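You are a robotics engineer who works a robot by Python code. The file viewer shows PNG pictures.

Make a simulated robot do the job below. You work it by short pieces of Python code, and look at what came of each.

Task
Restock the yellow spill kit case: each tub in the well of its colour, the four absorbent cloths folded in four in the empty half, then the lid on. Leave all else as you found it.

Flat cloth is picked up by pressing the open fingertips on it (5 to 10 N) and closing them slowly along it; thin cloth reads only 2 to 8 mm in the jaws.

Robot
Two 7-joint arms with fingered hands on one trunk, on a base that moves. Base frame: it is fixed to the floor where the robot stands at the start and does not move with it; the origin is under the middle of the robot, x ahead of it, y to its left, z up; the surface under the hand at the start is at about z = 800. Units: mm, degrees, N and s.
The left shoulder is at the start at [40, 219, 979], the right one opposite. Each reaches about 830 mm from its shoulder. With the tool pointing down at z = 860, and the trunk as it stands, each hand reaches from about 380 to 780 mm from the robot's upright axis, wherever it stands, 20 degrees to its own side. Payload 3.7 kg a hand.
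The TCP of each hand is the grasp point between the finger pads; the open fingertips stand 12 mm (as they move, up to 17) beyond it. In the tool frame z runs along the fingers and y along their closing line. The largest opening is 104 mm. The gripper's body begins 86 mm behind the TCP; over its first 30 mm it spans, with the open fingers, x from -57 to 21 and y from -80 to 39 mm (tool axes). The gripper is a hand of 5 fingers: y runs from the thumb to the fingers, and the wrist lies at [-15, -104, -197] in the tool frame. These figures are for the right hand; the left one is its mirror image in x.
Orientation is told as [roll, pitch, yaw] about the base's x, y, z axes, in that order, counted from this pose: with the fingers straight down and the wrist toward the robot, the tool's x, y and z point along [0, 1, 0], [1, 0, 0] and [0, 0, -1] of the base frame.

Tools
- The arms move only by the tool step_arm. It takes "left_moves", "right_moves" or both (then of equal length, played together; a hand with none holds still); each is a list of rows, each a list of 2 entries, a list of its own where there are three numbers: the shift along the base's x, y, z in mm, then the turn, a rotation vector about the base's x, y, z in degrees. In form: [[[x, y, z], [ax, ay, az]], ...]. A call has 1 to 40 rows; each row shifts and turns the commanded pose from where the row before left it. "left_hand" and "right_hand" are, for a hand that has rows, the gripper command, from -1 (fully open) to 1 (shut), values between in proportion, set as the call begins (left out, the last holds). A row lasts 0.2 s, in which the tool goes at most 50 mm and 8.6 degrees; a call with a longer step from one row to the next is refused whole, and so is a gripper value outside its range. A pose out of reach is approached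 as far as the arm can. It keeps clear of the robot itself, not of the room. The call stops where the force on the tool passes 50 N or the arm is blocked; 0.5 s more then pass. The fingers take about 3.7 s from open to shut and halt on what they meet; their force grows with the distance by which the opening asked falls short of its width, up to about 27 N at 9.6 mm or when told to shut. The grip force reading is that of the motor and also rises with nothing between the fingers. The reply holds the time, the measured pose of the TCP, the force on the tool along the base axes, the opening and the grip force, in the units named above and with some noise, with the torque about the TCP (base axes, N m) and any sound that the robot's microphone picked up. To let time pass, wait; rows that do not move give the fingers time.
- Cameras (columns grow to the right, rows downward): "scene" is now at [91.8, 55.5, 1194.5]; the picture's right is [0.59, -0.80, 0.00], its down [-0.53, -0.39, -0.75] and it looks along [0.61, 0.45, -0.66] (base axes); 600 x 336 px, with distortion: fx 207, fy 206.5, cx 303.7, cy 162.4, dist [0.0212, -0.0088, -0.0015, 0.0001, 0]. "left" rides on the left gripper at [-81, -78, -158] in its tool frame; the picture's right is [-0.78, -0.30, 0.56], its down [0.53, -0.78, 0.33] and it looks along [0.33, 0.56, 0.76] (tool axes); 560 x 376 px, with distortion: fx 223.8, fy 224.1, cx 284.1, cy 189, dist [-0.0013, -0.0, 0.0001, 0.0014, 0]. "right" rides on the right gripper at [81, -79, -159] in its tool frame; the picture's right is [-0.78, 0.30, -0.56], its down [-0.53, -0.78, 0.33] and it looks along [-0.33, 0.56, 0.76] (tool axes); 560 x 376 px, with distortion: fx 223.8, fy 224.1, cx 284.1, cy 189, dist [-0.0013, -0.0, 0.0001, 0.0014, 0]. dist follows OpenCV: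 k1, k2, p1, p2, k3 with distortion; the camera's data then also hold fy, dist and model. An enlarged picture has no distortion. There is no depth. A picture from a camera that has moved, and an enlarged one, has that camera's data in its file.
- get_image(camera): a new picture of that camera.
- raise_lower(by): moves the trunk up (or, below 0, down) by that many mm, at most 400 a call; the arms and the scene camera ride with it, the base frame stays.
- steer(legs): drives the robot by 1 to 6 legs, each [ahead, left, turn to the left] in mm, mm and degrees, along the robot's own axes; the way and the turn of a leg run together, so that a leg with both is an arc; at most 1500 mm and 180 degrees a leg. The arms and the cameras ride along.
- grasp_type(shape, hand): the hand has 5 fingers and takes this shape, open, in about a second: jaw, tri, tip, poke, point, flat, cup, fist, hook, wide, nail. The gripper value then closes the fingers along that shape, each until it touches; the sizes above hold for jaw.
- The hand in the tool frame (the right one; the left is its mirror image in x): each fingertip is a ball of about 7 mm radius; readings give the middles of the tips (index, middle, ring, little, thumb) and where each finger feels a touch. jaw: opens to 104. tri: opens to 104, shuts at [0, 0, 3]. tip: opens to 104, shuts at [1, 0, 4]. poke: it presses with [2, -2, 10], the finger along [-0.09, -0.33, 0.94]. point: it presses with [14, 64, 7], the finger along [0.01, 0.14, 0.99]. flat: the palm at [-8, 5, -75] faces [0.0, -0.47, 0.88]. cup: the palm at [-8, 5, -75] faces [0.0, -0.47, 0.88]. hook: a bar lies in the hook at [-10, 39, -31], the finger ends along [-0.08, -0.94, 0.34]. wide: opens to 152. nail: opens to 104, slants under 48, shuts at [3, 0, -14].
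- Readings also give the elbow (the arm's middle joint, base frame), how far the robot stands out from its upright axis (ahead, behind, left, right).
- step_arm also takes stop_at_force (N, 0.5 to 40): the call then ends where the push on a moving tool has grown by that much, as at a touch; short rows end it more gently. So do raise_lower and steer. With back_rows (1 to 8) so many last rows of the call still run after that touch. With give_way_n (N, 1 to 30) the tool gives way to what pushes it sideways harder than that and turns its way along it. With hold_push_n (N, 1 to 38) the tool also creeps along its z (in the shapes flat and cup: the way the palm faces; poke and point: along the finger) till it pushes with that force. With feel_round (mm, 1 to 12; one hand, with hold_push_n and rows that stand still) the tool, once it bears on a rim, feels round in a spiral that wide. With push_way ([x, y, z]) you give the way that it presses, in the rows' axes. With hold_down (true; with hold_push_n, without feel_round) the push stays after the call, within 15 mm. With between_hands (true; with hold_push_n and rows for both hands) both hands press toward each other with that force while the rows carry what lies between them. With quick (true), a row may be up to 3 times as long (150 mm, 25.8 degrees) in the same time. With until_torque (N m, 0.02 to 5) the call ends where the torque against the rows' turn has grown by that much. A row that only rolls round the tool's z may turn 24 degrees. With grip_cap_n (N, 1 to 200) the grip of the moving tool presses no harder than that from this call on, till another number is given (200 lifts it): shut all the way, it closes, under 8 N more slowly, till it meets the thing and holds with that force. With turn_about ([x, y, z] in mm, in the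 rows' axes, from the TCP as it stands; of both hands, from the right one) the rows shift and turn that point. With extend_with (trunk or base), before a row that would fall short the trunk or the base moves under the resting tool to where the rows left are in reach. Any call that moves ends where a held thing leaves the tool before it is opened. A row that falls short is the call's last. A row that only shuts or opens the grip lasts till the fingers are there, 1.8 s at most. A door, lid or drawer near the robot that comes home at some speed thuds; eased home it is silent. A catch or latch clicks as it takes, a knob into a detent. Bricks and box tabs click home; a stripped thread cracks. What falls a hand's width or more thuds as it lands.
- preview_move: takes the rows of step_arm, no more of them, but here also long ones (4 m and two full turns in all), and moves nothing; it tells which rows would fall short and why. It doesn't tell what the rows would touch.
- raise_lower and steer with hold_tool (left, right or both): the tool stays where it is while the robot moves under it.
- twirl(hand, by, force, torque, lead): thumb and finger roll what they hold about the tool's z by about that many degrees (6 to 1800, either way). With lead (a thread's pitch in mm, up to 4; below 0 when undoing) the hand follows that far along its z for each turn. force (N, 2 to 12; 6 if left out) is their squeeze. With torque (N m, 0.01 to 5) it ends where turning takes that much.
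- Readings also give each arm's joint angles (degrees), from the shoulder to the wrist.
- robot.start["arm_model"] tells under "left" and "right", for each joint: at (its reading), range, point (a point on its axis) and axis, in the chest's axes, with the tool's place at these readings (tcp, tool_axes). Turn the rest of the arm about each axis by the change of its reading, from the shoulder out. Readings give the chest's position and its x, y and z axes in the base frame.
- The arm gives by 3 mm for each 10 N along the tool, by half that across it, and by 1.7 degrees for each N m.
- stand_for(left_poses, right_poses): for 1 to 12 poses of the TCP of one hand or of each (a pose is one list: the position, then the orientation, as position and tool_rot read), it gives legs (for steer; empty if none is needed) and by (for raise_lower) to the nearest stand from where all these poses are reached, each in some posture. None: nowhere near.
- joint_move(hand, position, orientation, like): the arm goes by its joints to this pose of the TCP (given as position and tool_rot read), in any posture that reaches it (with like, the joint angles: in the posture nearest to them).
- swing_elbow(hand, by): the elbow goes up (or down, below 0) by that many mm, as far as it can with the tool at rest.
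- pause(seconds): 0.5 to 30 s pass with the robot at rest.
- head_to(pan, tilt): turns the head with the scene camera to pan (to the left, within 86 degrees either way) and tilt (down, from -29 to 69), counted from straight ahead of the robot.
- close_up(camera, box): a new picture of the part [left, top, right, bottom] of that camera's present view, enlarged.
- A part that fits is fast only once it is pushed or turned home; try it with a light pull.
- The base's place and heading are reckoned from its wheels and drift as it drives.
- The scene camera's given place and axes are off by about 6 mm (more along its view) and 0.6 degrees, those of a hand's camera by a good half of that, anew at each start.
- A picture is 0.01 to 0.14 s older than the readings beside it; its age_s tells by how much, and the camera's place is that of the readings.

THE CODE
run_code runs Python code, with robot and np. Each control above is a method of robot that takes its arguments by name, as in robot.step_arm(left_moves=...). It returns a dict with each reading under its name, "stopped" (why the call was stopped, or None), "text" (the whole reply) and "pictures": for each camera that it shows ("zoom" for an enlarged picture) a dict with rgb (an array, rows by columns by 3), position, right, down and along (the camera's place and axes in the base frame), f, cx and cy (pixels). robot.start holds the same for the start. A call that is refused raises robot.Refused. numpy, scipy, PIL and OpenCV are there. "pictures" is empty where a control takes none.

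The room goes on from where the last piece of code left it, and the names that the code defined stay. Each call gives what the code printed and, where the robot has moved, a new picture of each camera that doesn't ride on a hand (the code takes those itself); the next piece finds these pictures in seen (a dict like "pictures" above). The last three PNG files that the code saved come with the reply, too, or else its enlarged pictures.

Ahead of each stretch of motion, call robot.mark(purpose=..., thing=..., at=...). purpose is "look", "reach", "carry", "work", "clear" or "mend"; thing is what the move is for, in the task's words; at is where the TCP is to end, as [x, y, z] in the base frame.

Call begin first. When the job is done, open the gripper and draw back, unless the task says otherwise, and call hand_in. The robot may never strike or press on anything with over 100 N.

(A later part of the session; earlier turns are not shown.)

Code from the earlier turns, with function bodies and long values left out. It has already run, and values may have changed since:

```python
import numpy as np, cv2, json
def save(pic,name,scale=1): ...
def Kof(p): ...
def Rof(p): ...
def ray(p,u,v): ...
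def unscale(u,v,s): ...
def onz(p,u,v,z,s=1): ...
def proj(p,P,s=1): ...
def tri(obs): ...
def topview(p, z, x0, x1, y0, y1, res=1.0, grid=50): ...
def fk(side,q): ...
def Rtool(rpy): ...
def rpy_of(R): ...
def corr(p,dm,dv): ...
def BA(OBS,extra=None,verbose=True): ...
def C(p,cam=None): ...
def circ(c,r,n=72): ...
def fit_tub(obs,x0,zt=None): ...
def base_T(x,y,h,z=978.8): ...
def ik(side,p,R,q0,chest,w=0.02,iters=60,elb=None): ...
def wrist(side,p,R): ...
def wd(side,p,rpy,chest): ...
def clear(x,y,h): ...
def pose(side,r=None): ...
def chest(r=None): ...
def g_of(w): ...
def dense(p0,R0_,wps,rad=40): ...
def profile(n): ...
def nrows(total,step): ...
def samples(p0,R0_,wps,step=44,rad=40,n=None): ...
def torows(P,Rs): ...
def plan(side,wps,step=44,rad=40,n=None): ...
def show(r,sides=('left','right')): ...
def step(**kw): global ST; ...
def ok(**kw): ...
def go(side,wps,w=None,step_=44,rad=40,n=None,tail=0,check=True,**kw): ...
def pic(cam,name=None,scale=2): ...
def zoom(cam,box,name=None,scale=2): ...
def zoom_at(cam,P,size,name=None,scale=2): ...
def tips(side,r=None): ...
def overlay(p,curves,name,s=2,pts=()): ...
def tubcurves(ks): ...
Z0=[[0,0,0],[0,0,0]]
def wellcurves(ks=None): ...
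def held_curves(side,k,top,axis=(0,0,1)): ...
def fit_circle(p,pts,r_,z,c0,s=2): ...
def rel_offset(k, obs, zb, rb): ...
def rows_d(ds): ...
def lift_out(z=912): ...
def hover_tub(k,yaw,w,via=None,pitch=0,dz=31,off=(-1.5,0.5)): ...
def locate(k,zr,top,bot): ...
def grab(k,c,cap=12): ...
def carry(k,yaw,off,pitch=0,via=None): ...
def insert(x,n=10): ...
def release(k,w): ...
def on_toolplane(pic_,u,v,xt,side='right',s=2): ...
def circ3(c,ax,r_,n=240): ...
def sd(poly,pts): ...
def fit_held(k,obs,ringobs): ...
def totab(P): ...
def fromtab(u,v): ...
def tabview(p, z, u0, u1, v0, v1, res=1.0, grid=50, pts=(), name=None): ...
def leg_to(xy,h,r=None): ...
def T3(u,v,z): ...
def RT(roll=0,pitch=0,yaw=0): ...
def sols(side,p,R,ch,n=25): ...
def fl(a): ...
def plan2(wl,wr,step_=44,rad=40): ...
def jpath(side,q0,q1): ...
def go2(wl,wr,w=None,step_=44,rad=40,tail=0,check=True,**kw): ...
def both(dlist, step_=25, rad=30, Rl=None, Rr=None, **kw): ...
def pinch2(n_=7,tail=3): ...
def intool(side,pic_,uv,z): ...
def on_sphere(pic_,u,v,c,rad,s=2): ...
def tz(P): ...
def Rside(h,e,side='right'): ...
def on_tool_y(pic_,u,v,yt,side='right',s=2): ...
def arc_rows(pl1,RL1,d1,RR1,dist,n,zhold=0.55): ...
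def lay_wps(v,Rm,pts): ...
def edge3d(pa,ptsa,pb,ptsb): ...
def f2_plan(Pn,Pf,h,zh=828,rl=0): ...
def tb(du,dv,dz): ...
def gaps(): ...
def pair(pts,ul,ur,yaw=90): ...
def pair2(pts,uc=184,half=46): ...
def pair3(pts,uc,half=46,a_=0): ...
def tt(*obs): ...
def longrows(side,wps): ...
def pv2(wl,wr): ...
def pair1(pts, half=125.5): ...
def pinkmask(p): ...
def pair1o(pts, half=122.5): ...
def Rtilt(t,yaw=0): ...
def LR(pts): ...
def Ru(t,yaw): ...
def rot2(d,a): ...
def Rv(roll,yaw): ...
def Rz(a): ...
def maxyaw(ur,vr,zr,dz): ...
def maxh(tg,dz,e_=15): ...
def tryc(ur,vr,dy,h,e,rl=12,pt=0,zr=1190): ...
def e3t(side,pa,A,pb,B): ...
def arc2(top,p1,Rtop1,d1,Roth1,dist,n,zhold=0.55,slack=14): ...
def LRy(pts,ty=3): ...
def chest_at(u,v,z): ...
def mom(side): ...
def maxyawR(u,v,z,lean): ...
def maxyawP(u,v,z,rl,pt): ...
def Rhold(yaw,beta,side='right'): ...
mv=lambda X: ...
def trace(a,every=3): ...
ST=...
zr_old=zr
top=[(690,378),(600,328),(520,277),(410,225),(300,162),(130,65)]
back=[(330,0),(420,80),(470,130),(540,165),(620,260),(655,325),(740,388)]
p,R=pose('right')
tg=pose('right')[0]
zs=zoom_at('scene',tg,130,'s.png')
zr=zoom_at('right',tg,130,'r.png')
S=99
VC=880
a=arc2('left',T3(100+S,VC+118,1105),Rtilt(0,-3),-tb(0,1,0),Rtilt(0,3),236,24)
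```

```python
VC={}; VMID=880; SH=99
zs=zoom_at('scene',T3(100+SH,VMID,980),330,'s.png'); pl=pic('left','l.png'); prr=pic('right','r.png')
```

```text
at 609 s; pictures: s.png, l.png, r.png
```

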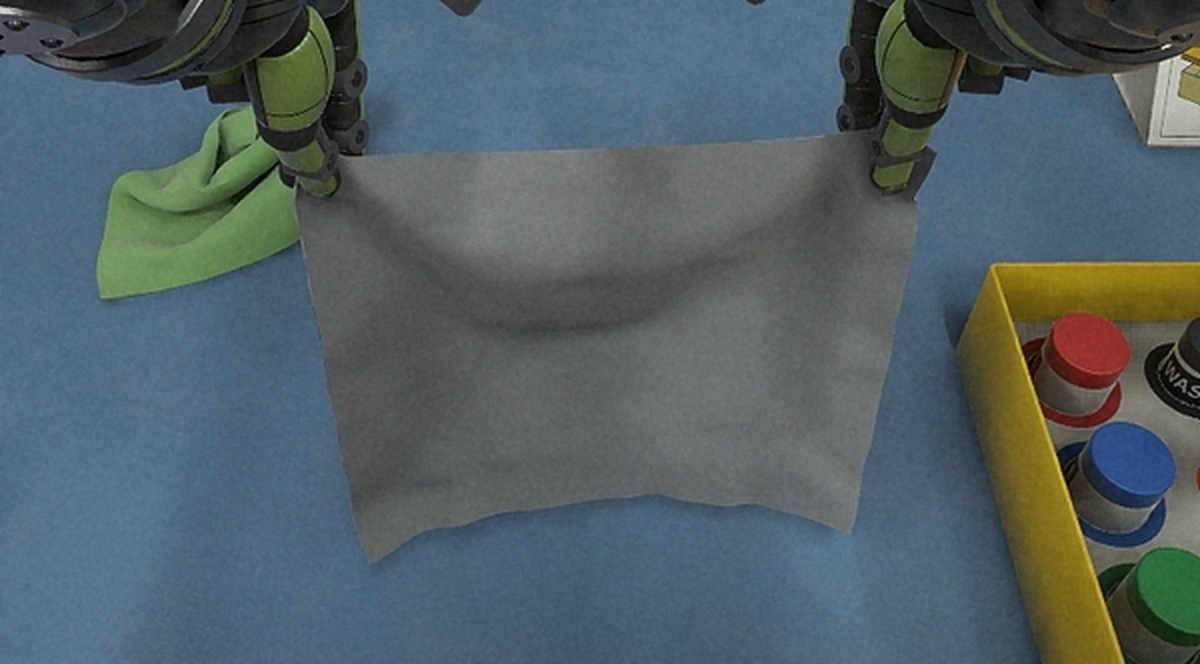

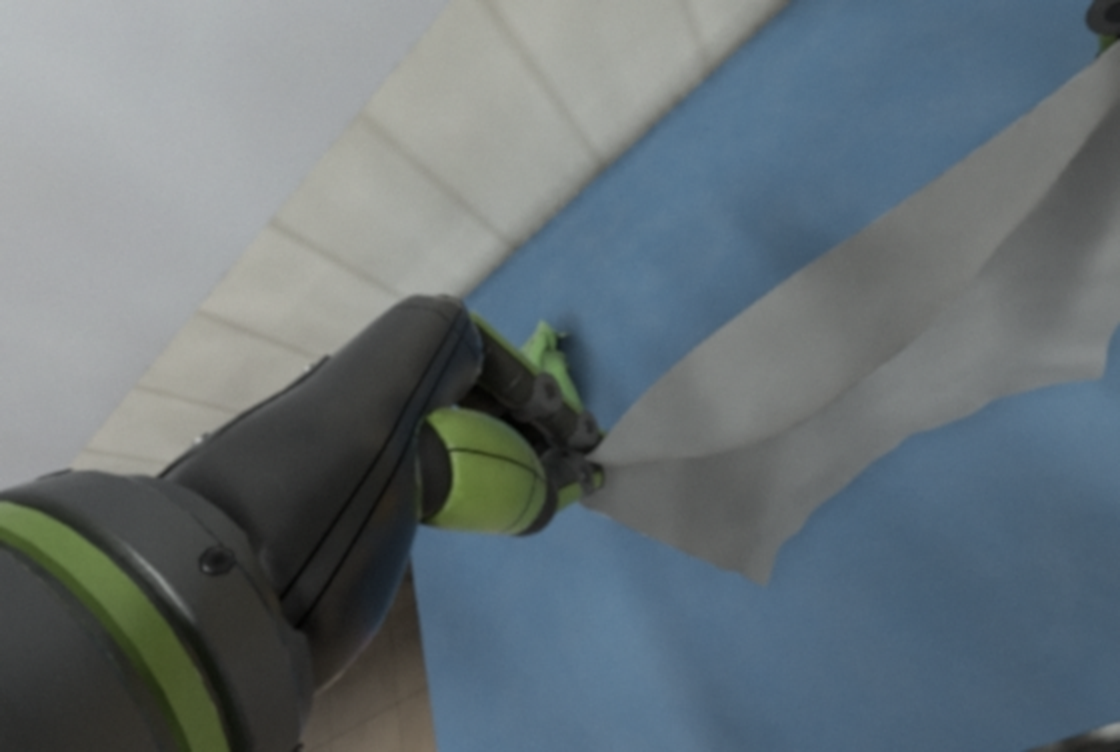

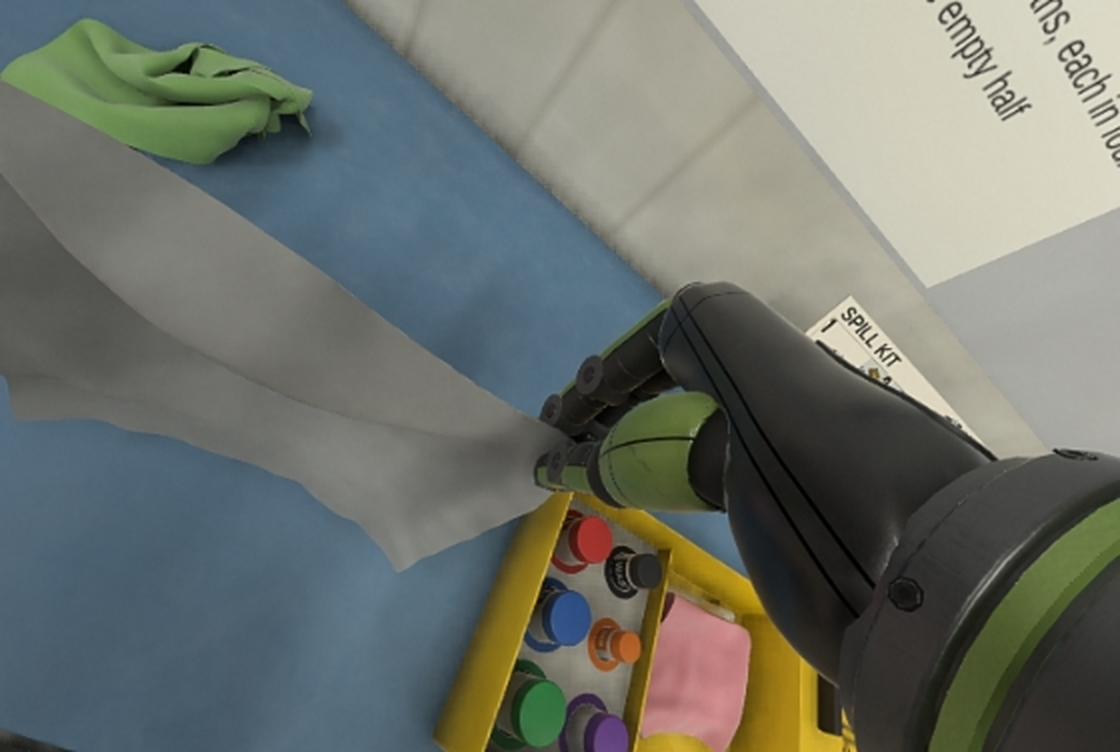

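```python
BL=tt((zs,370,563),(pl,767,584),(prr,14,418)); BR=tt((zs,852,533),(prr,398,573),(pl,1103,379))
print(np.linalg.norm(BL-pose('left')[0]),np.linalg.norm(BR-pose('right')[0]),np.linalg.norm(BL-BR))
zs2=zoom_at('scene',pose('left')[0],60,'s2.png'); zs3=zoom_at('scene',pose('right')[0],60,'s3.png'); zl=zoom_at('left',pose('left')[0],90,'l.png')
```

```text
[ 146. 1007.  837.] [2.1, 3.6, 2.9] in right tool [248. -41. 267.]
[169. 736. 824.] [2.6, 3.7, 3.8] in right tool [-24. -33. 281.]
272.392178125362 284.0862647839839 273.04175262883444
at 609 s; pictures: s2.png, s3.png, l.png
```

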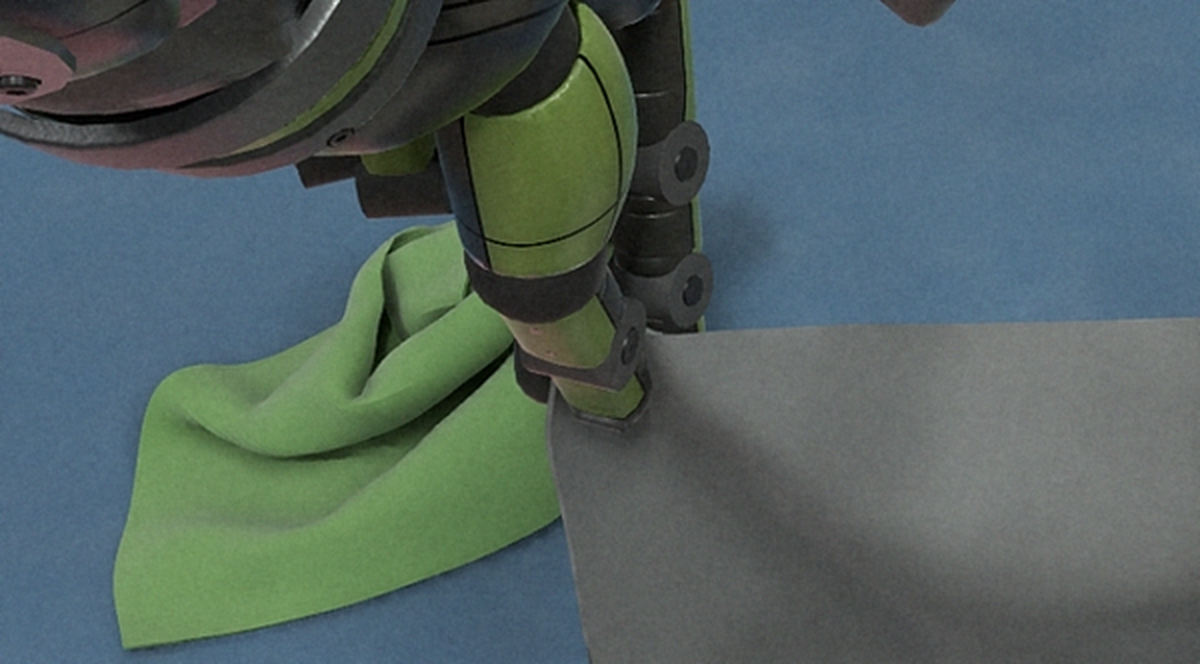

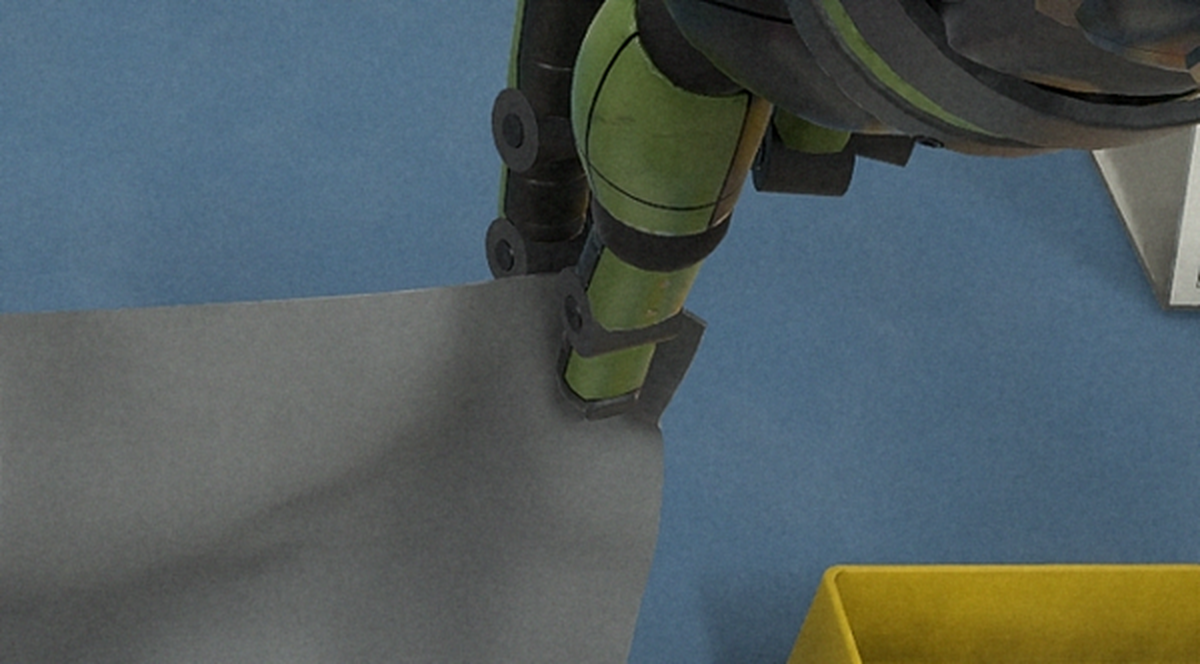

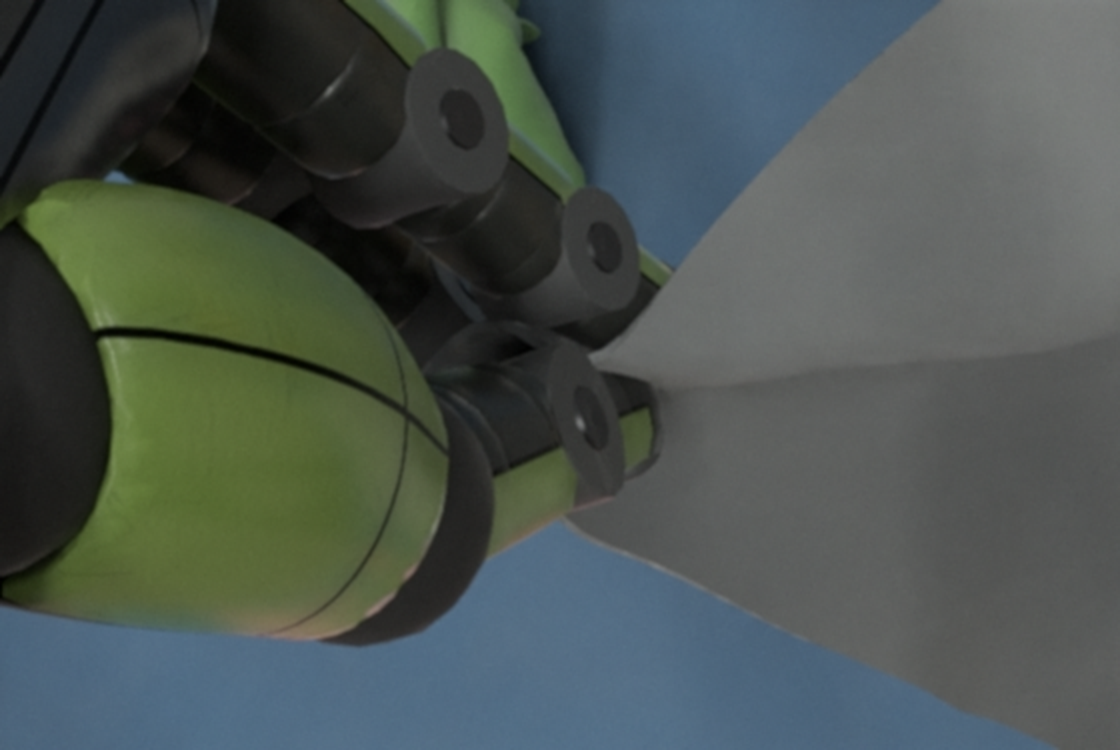

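```python
def LP(pts,half=120,vm=None,dl=0):
    vm=VMID if vm is None else vm
    return LRy([((u+dl/2,vm+half,z),(u-dl/2,vm-half,z),t) for u,z,t in pts])
pts=[(100+SH,1085,0),(101+SH,1058,0),(128+SH,1018,0),(185+SH,960,0),(255+SH,908,0),(322+SH,876,0)]
robot.mark(purpose='work',thing='grey absorbent cloth: first fold',at=T3(322+SH,VMID+120,876).round().tolist())
go2(*LP(pts),step_=20,rad=30,tail=1); gaps()
zs=zoom_at('scene',T3(300,VMID,810),300,'s.png')
tabview(C(zs),800,140,460,690,1070,res=0.4,grid=50,name='t.png')
```

```text
t 613.0 stopped: None
  left [829.0, 859.9, 875.6] [0.1, 0.4, -13.9] F [-0.4, 0.1, 0.0] w 0.0 gf 14.3 elb [560.9, 1124.0, 1166.0] q [78.8, 23.0, -100.5, 68.0, 52.5, -49.1, 60.5]
  right [783.7, 624.6, 875.9] [-0.1, -0.1, -7.6] F [-0.4, 0.6, 0.2] w 0.0 gf 12.1 elb [451.0, 493.8, 1216.1] q [89.6, 20.6, -121.3, 69.2, 60.9, -38.8, 70.0]
   ["left joints allow a turn about the tool's z of: [70.0, -70.0]", "right joints allow a turn about the tool's z of: [70.0, -20.0]"]
{'left': (np.float64(6.0), 14.3, [[-10.4, 1.7, 3.5], [10.7, -1.8, 3.4], [-0.4, -6.0, 3.1]]), 'right': (np.float64(10.6), 12.1, [[9.7, 3.3, 4.9], [-7.8, 5.5, 5.9], [-0.7, -6.2, 5.4]])}
at 613 s; pictures: scene, s.png, t.png
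```

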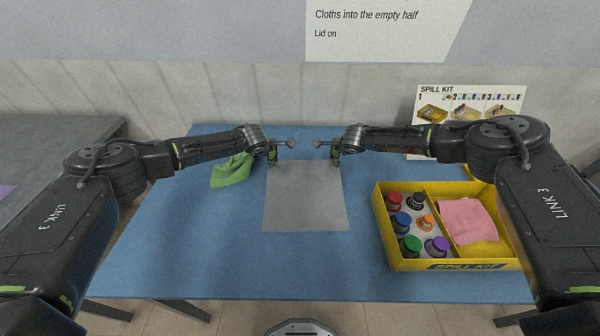

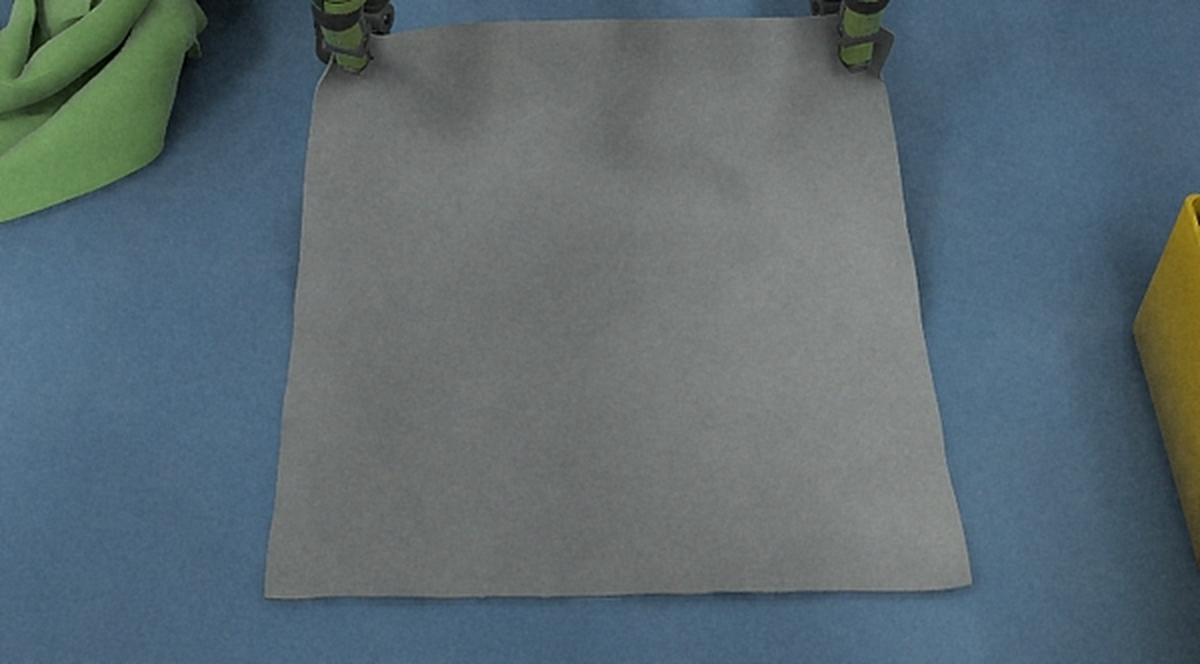

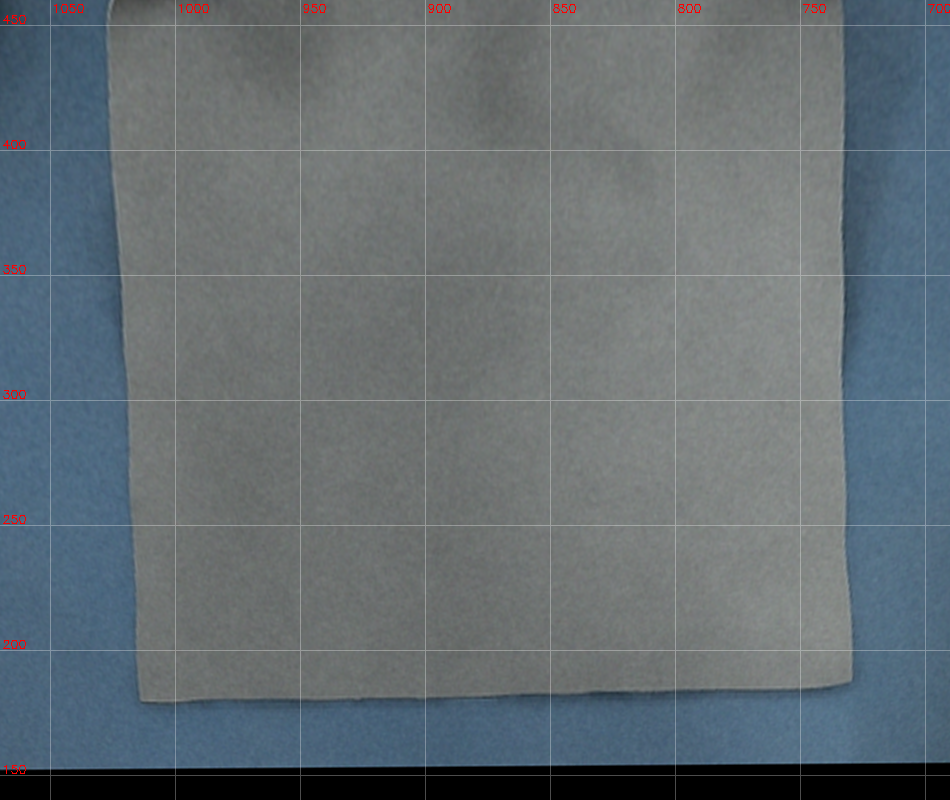

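```python
arc=[(369,899,-4,878),(318,906,-12,876),(264,888,-22,874),(228,855,-30,872.5),(215,826,-32,872)]
wl,wr=LRy([((u-2.5,vm+120,z),(u+2.5,vm-120,z),t) for u,z,t,vm in arc])
robot.mark(purpose='work',thing='grey absorbent cloth: first fold',at=wl[-1][0].round().tolist())
go2(wl,wr,step_=20,rad=30,tail=1); gaps()
zs=zoom_at('scene',T3(270,872,810),260,'s.png'); zl=zoom_at('left',pose('left')[0],170,'l.png'); zr=zoom_at('right',pose('right')[0],170,'r.png')
```

```text
t 616.8 stopped: None
  left [622.6, 891.2, 826.9] [2.0, -31.9, -14.6] F [-1.6, -0.6, 0.1] w 0.0 gf 14.3 elb [498.1, 1203.8, 1071.0] q [56.0, 36.1, -114.9, 114.9, -27.4, -85.1, 111.4]
  right [582.3, 654.1, 826.3] [-1.5, -31.9, -7.5] F [-0.5, 0.1, 0.0] w 0.0 gf 11.7 elb [361.8, 423.9, 1099.1] q [63.0, 37.6, -123.5, 115.4, -26.0, -84.5, 118.6]
   ["left joints allow a turn about the tool's z of: [100.0, -120.0]", "right joints allow a turn about the tool's z of: [120.0, -100.0]"]
{'left': (np.float64(6.5), 14.3, [[-10.7, 2.0, 3.6], [10.7, -1.8, 3.4], [-0.4, -6.4, 3.5]]), 'right': (np.float64(10.2), 11.7, [[10.5, 2.5, 3.5], [-8.3, 5.6, 6.9], [-0.7, -6.2, 5.4]])}
at 617 s; pictures: scene, s.png, l.png, r.png
```

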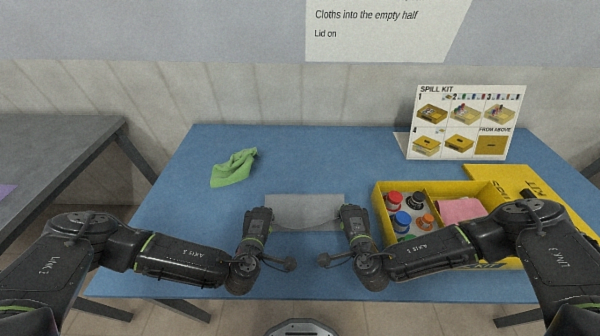

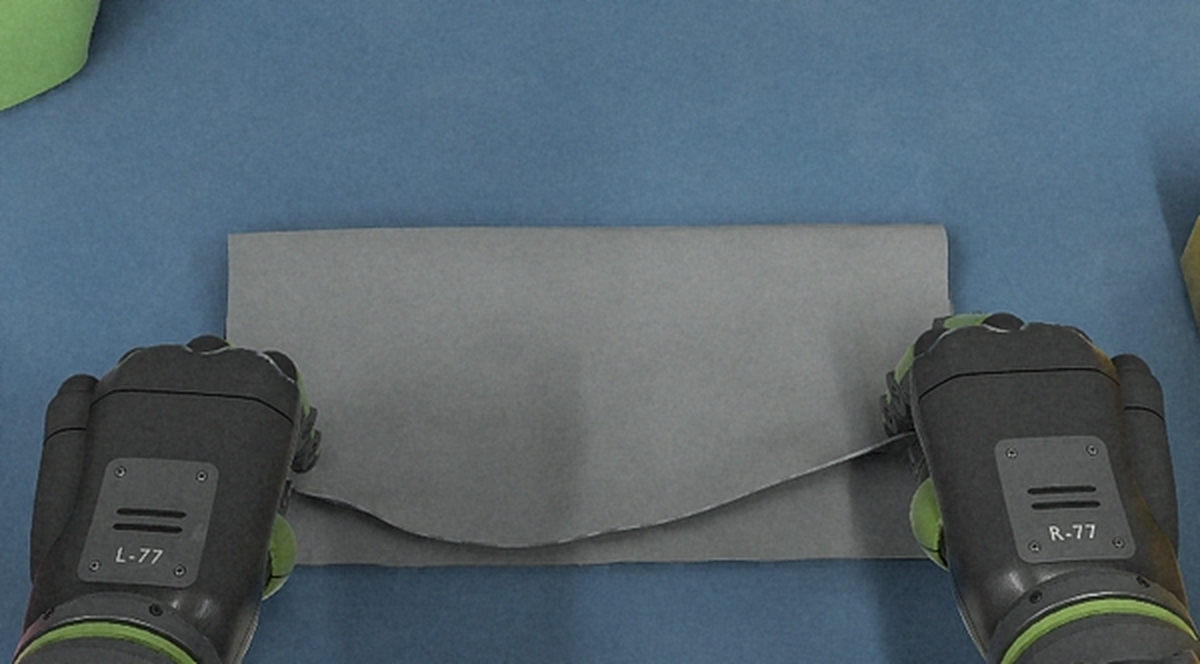

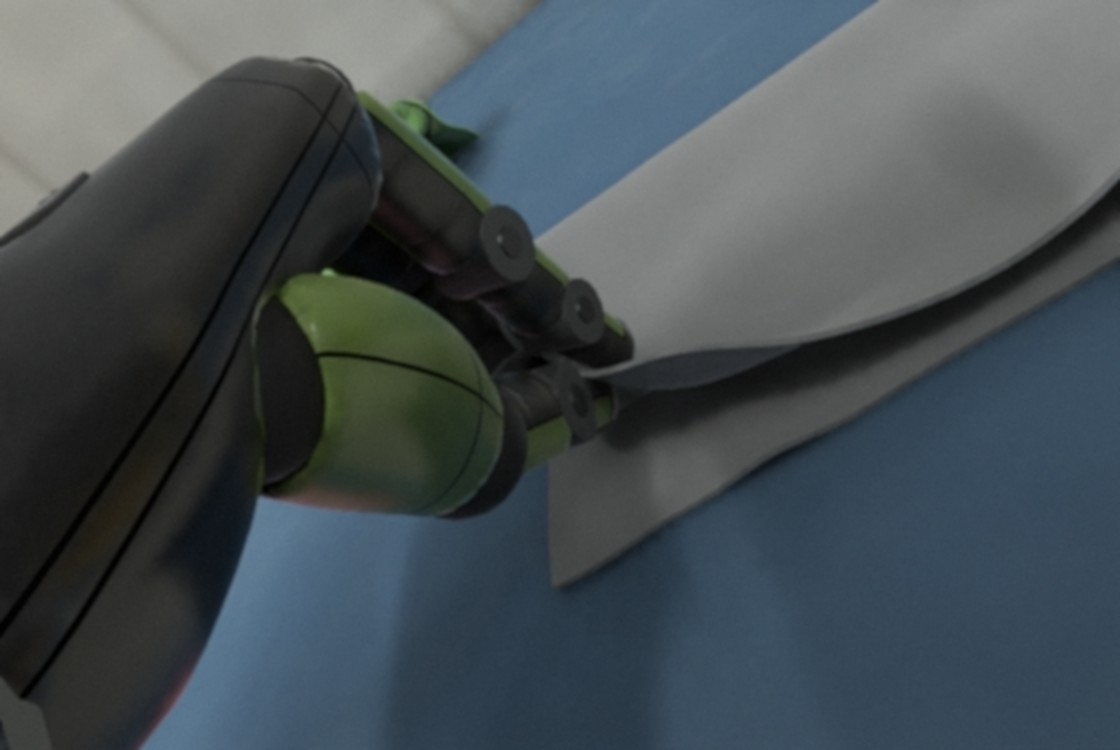

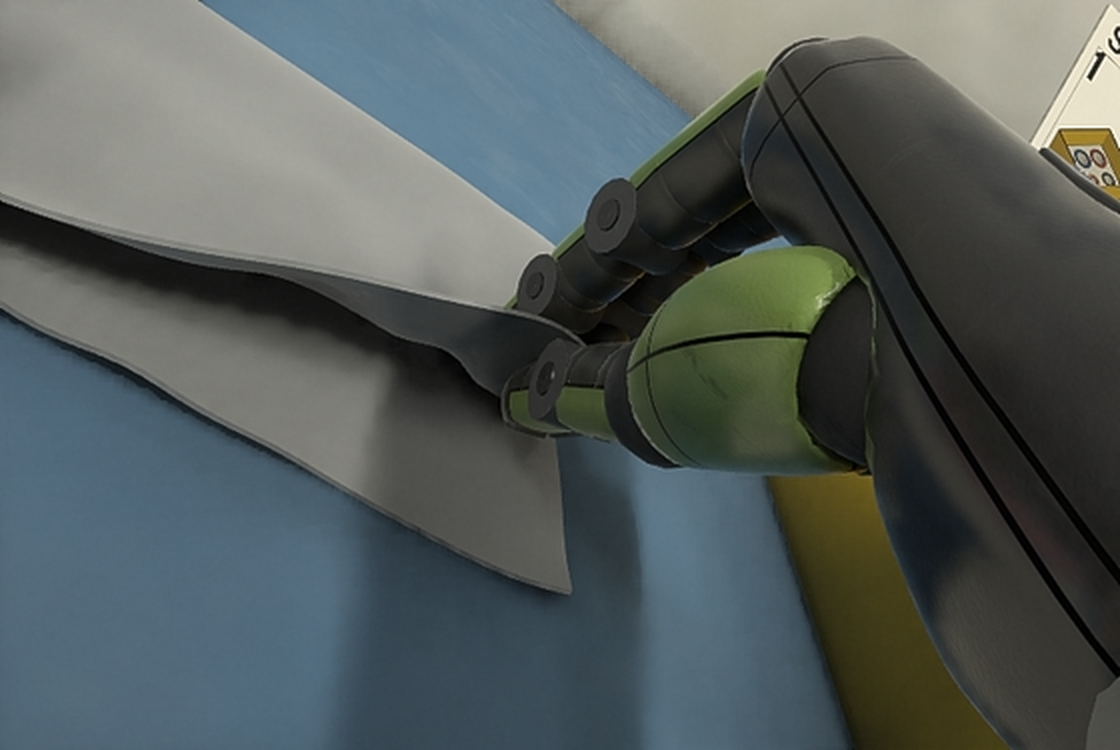

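```python
robot.mark(purpose='clear',thing='grey absorbent cloth',at=(pose('left')[0]+tb(-62,8,31)).round().tolist())
rw=rows_d([[0,0,-2],[0,0,-2]])
step(left_moves=rw,right_moves=rw)
step(left_moves=[Z0]*2,right_moves=[Z0]*2,left_hand=g_of(13),right_hand=g_of(13))
pl_,_=pose('left'); pr_,_=pose('right')
go2([(pl_+tb(-22,1,0),None),(pl_+tb(-48,4,6),None),(pl_+tb(-62,8,35),None)],[(pr_+tb(-22,-1,0),None),(pr_+tb(-48,-4,6),None),(pr_+tb(-62,-8,35),None)],step_=16,rad=20,tail=2)
zs=zoom_at('scene',T3(260,872,810),240,'s.png')
tabview(C(zs),803,140,380,690,1070,res=0.4,grid=50,name='t.png')
```

```text
t 617.5 stopped: None
  left [622.3, 891.6, 822.7] [2.0, -31.9, -14.6] F [-1.9, -0.8, 0.4] w 0.0 gf 14.0 elb [496.7, 1203.0, 1068.9] q [55.5, 36.0, -115.0, 114.2, -27.8, -84.8, 111.7]
  right [582.1, 654.4, 822.5] [-1.4, -31.9, -7.5] F [-0.1, 0.6, 0.4] w 0.0 gf 12.0 elb [361.2, 425.1, 1096.3] q [62.5, 37.5, -123.5, 114.7, -26.4, -84.3, 118.9]
   ["left joints allow a turn about the tool's z of: [100.0, -120.0]", "right joints allow a turn about the tool's z of: [130.0, -100.0]"]
t 619.0 stopped: None
  left [622.3, 891.6, 822.8] [2.0, -31.9, -14.6] F [-1.9, -0.9, 0.3] w 13.8 gf 0.0 elb [496.7, 1203.0, 1068.9] q [55.5, 36.0, -115.0, 114.2, -27.8, -84.8, 111.7]
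  right [582.2, 654.2, 822.6] [-1.5, -31.9, -7.5] F [-0.1, 0.4, 0.1] w 14.3 gf 0.0 elb [361.2, 425.1, 1096.3] q [62.5, 37.5, -123.5, 114.7, -26.4, -84.3, 118.9]
   ["left joints allow a turn about the tool's z of: [100.0, -120.0]", "right joints allow a turn about the tool's z of: [130.0, -100.0]"]
t 621.0 stopped: None
  left [563.4, 910.9, 857.7] [2.0, -31.8, -14.6] F [-1.9, -0.9, -0.1] w 13.8 gf 0.0 elb [486.8, 1222.0, 1070.1] q [53.9, 39.4, -118.2, 127.9, -32.2, -95.6, 108.1]
  right [519.9, 657.8, 857.3] [-1.5, -31.9, -7.4] F [-0.4, -0.1, 0.4] w 14.3 gf 0.1 elb [331.2, 406.0, 1091.8] q [58.4, 43.1, -123.1, 128.6, -32.3, -93.2, 112.6]
   ["left joints allow a turn about the tool's z of: [100.0, -110.0]", "right joints allow a turn about the tool's z of: [110.0, -100.0]"]
at 621 s; pictures: scene, s.png, t.png
```

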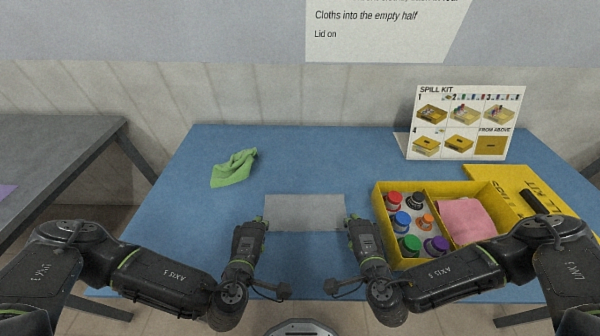

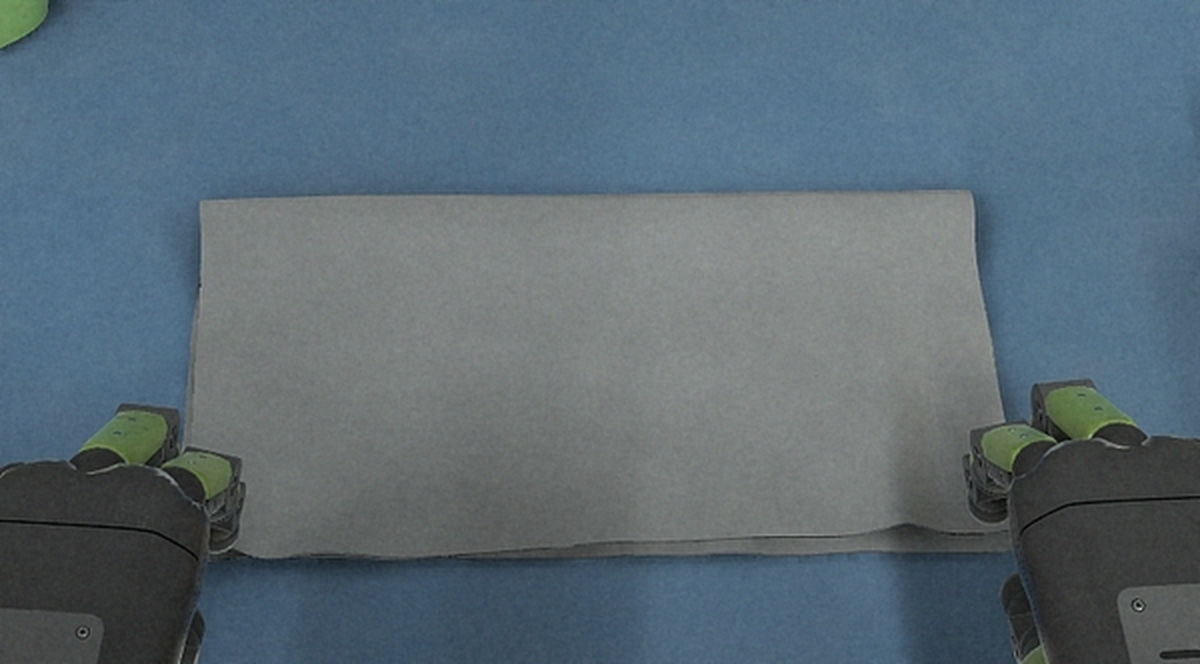

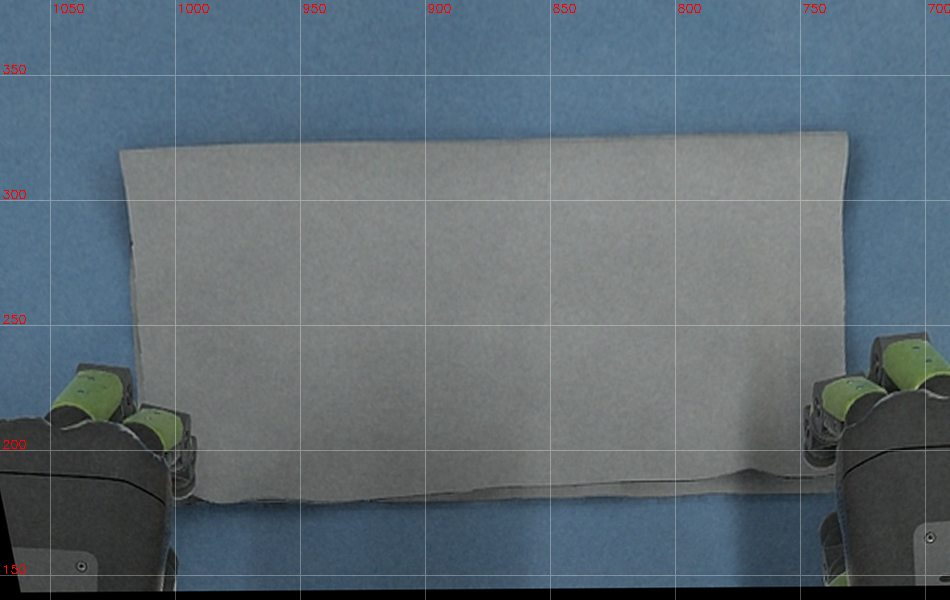

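```python
Pm=T3(251,868,823); Rm=RT(0,0,91)
robot.mark(purpose='reach',thing='middle of the folded grey cloth',at=Pm.round().tolist())
wr=[(T3(185,785,885),Rtilt(-16,35)),(T3(246,860,868),RT(0,0,86)),(Pm,Rm)]
wl=[(T3(200,1070,900),Rtilt(-16,-15)),(T3(340,1200,905),RT(0,0,-36))]
a=plan2(wl,wr,36,30)
for k in a: a[k]=a[k]+[Z0]
if ok(**a):
    step(**a,right_hand=g_of(50),left_hand=g_of(44))
    print('free:'); m0=np.array(ST['right_moment']); f0=np.array(ST['right_force']); print(m0,f0)
    zs=zoom_at('scene',T3(260,872,810),240,'s.png'); zr=zoom_at('right',Pm,260,'r.png')
    tabview(C(zs),803,140,380,690,1070,res=0.4,grid=50,name='t.png')
```

```text
t 625.8 stopped: None
  left [787.2, 1072.8, 904.2] [-0.3, -0.5, -46.8] F [-0.4, 0.1, -0.2] w 42.7 gf 0.0 elb [490.2, 1287.0, 1231.0] q [93.6, 55.8, -120.2, 80.2, 115.5, -28.1, -27.2]
  right [636.6, 763.7, 822.2] [0.2, 0.2, 80.0] F [-0.2, 0.1, 0.4] w 49.1 gf 0.1 elb [440.1, 487.0, 1165.0] q [79.4, 22.6, -113.6, 76.7, 122.0, -34.2, -58.8]
   ["left joints allow a turn about the tool's z of: [70.0, 0.0]", "right joints allow a turn about the tool's z of: [20.0, -80.0]"]
free:
[-0. -0. -0.] [-0.2  0.1  0.4]
at 626 s; pictures: scene, s.png, r.png, t.png
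```

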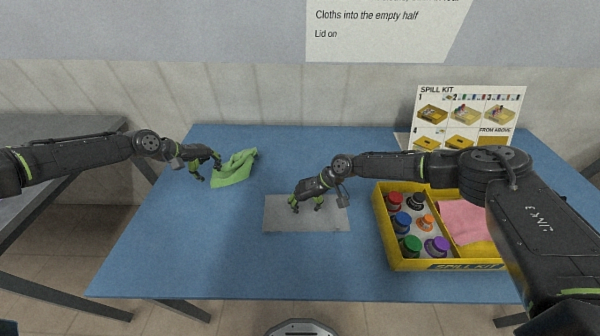

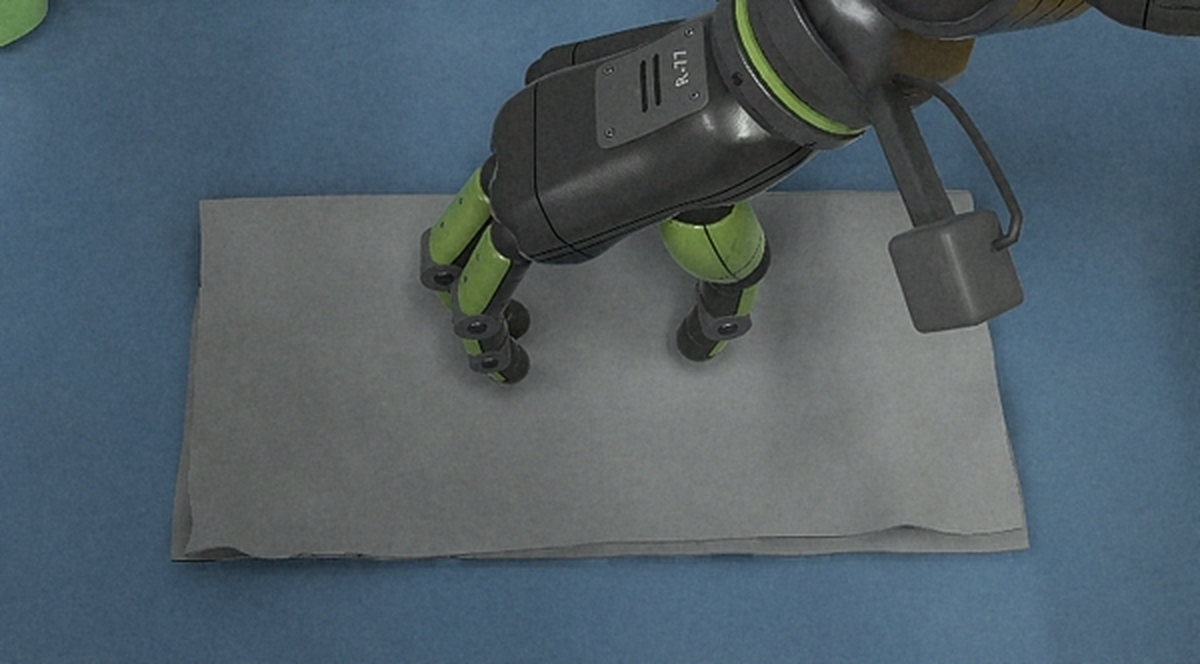

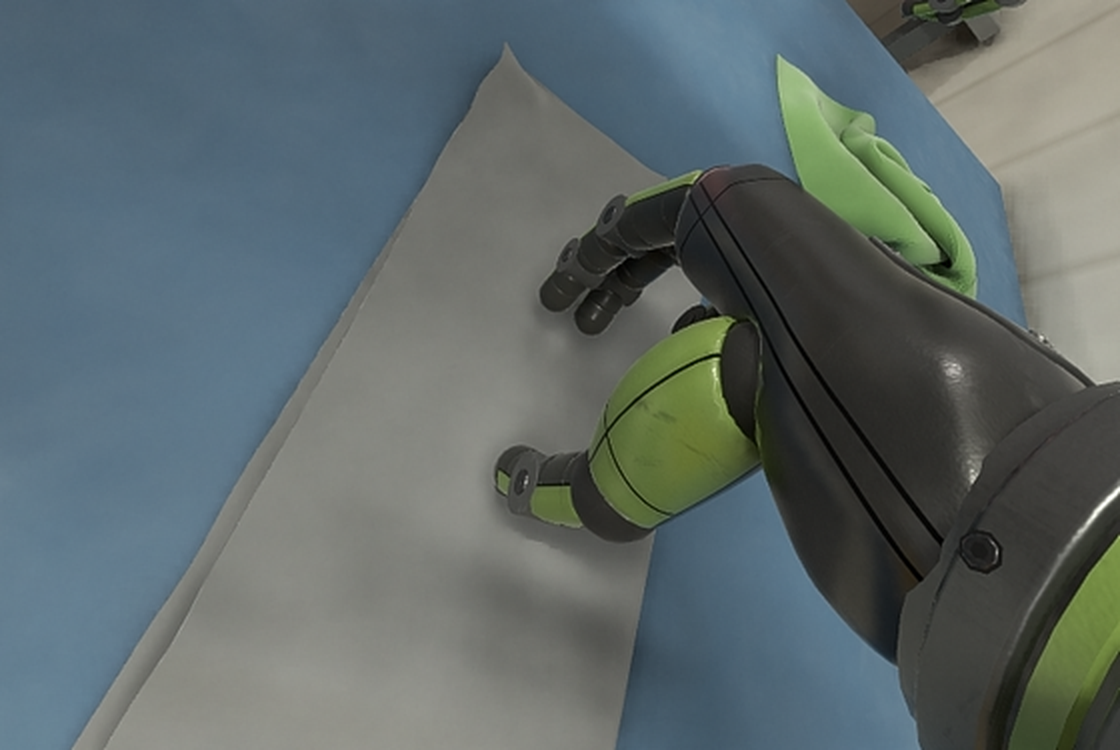

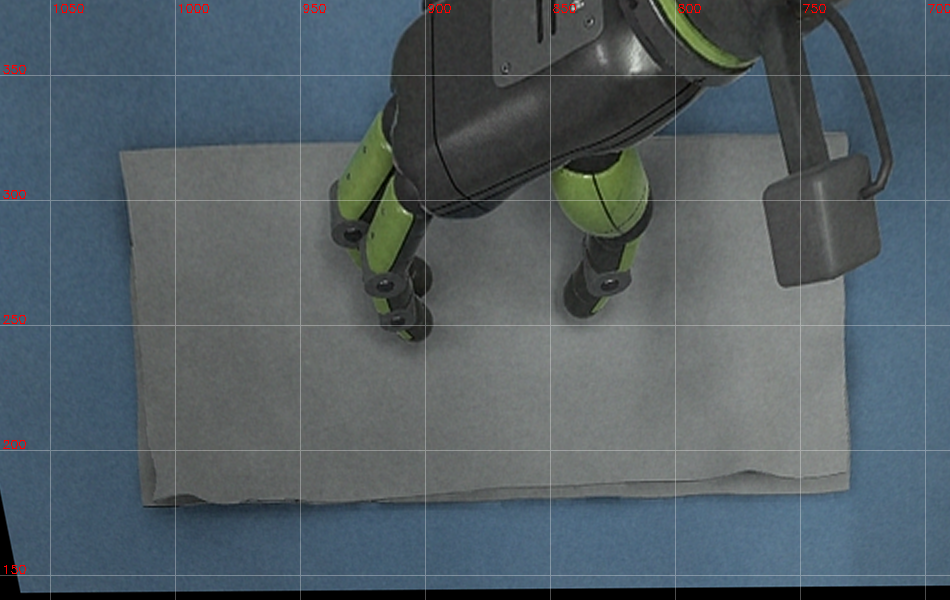

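```python
step(right_moves=rows_d([tb(0,-2,-6),tb(0,-1,-3)])+[Z0]*4,hold_push_n=8)
cy=mom('right')
```

```text
t 627.2 stopped: None
  right [636.5, 761.3, 810.2] [0.0, -0.1, 79.9] F [-1.4, -0.7, 9.9] w 49.4 gf 0.0 elb [437.9, 488.1, 1154.1] q [77.1, 22.4, -112.5, 74.8, 121.9, -34.4, -60.8]
   ["right joints allow a turn about the tool's z of: [20.0, -70.0]"]
F tool [ 1.3 -0.9 -9.9] M [-47.0, 19.0, 10.0] centre of pressure x,y 0.5 5.8 [[8.3, 32.5, 3.5], [-9.0, 32.3, 3.6]] [0.4, -33.4, 2.7]
at 627 s; pictures: scene
```

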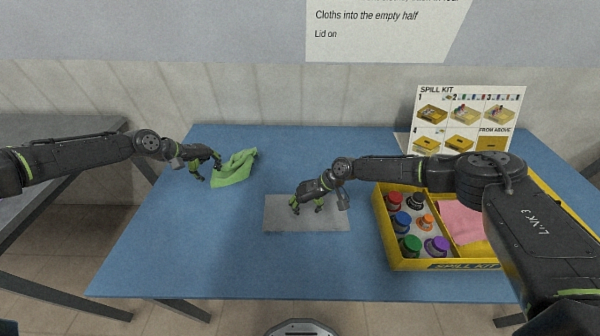

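```python
robot.mark(purpose='work',thing='grey absorbent cloth: second fold',at=pose('right')[0].round().tolist())
step(right_moves=[Z0]*4,right_hand=1,hold_push_n=8,grip_cap_n=22); gaps()
zs=zoom_at('scene',T3(260,872,810),240,'s.png'); zr=zoom_at('right',Pm,260,'r.png')
tabview(C(zs),803,140,380,690,1070,res=0.4,grid=50,name='t.png')
```

```text
t 630.5 stopped: None
  right [637.9, 760.6, 810.1] [-0.2, 0.1, 80.2] F [-0.9, -0.7, 8.5] w 0.0 gf 21.9 elb [437.9, 488.1, 1154.1] q [77.1, 22.3, -112.4, 74.5, 121.7, -34.7, -61.0]
   ["right joints allow a turn about the tool's z of: [20.0, -70.0]"]
{'left': (np.float64(59.0), 0.1, [[-9.9, 28.8, 3.8], [9.0, 29.5, 4.1], [-0.4, -29.8, 2.2]]), 'right': (np.float64(15.1), 21.9, [[10.6, 2.0, 3.0], [-6.7, 4.0, 4.1], [0.0, -12.1, 2.7]])}
at 631 s; pictures: scene, s.png, r.png, t.png
```

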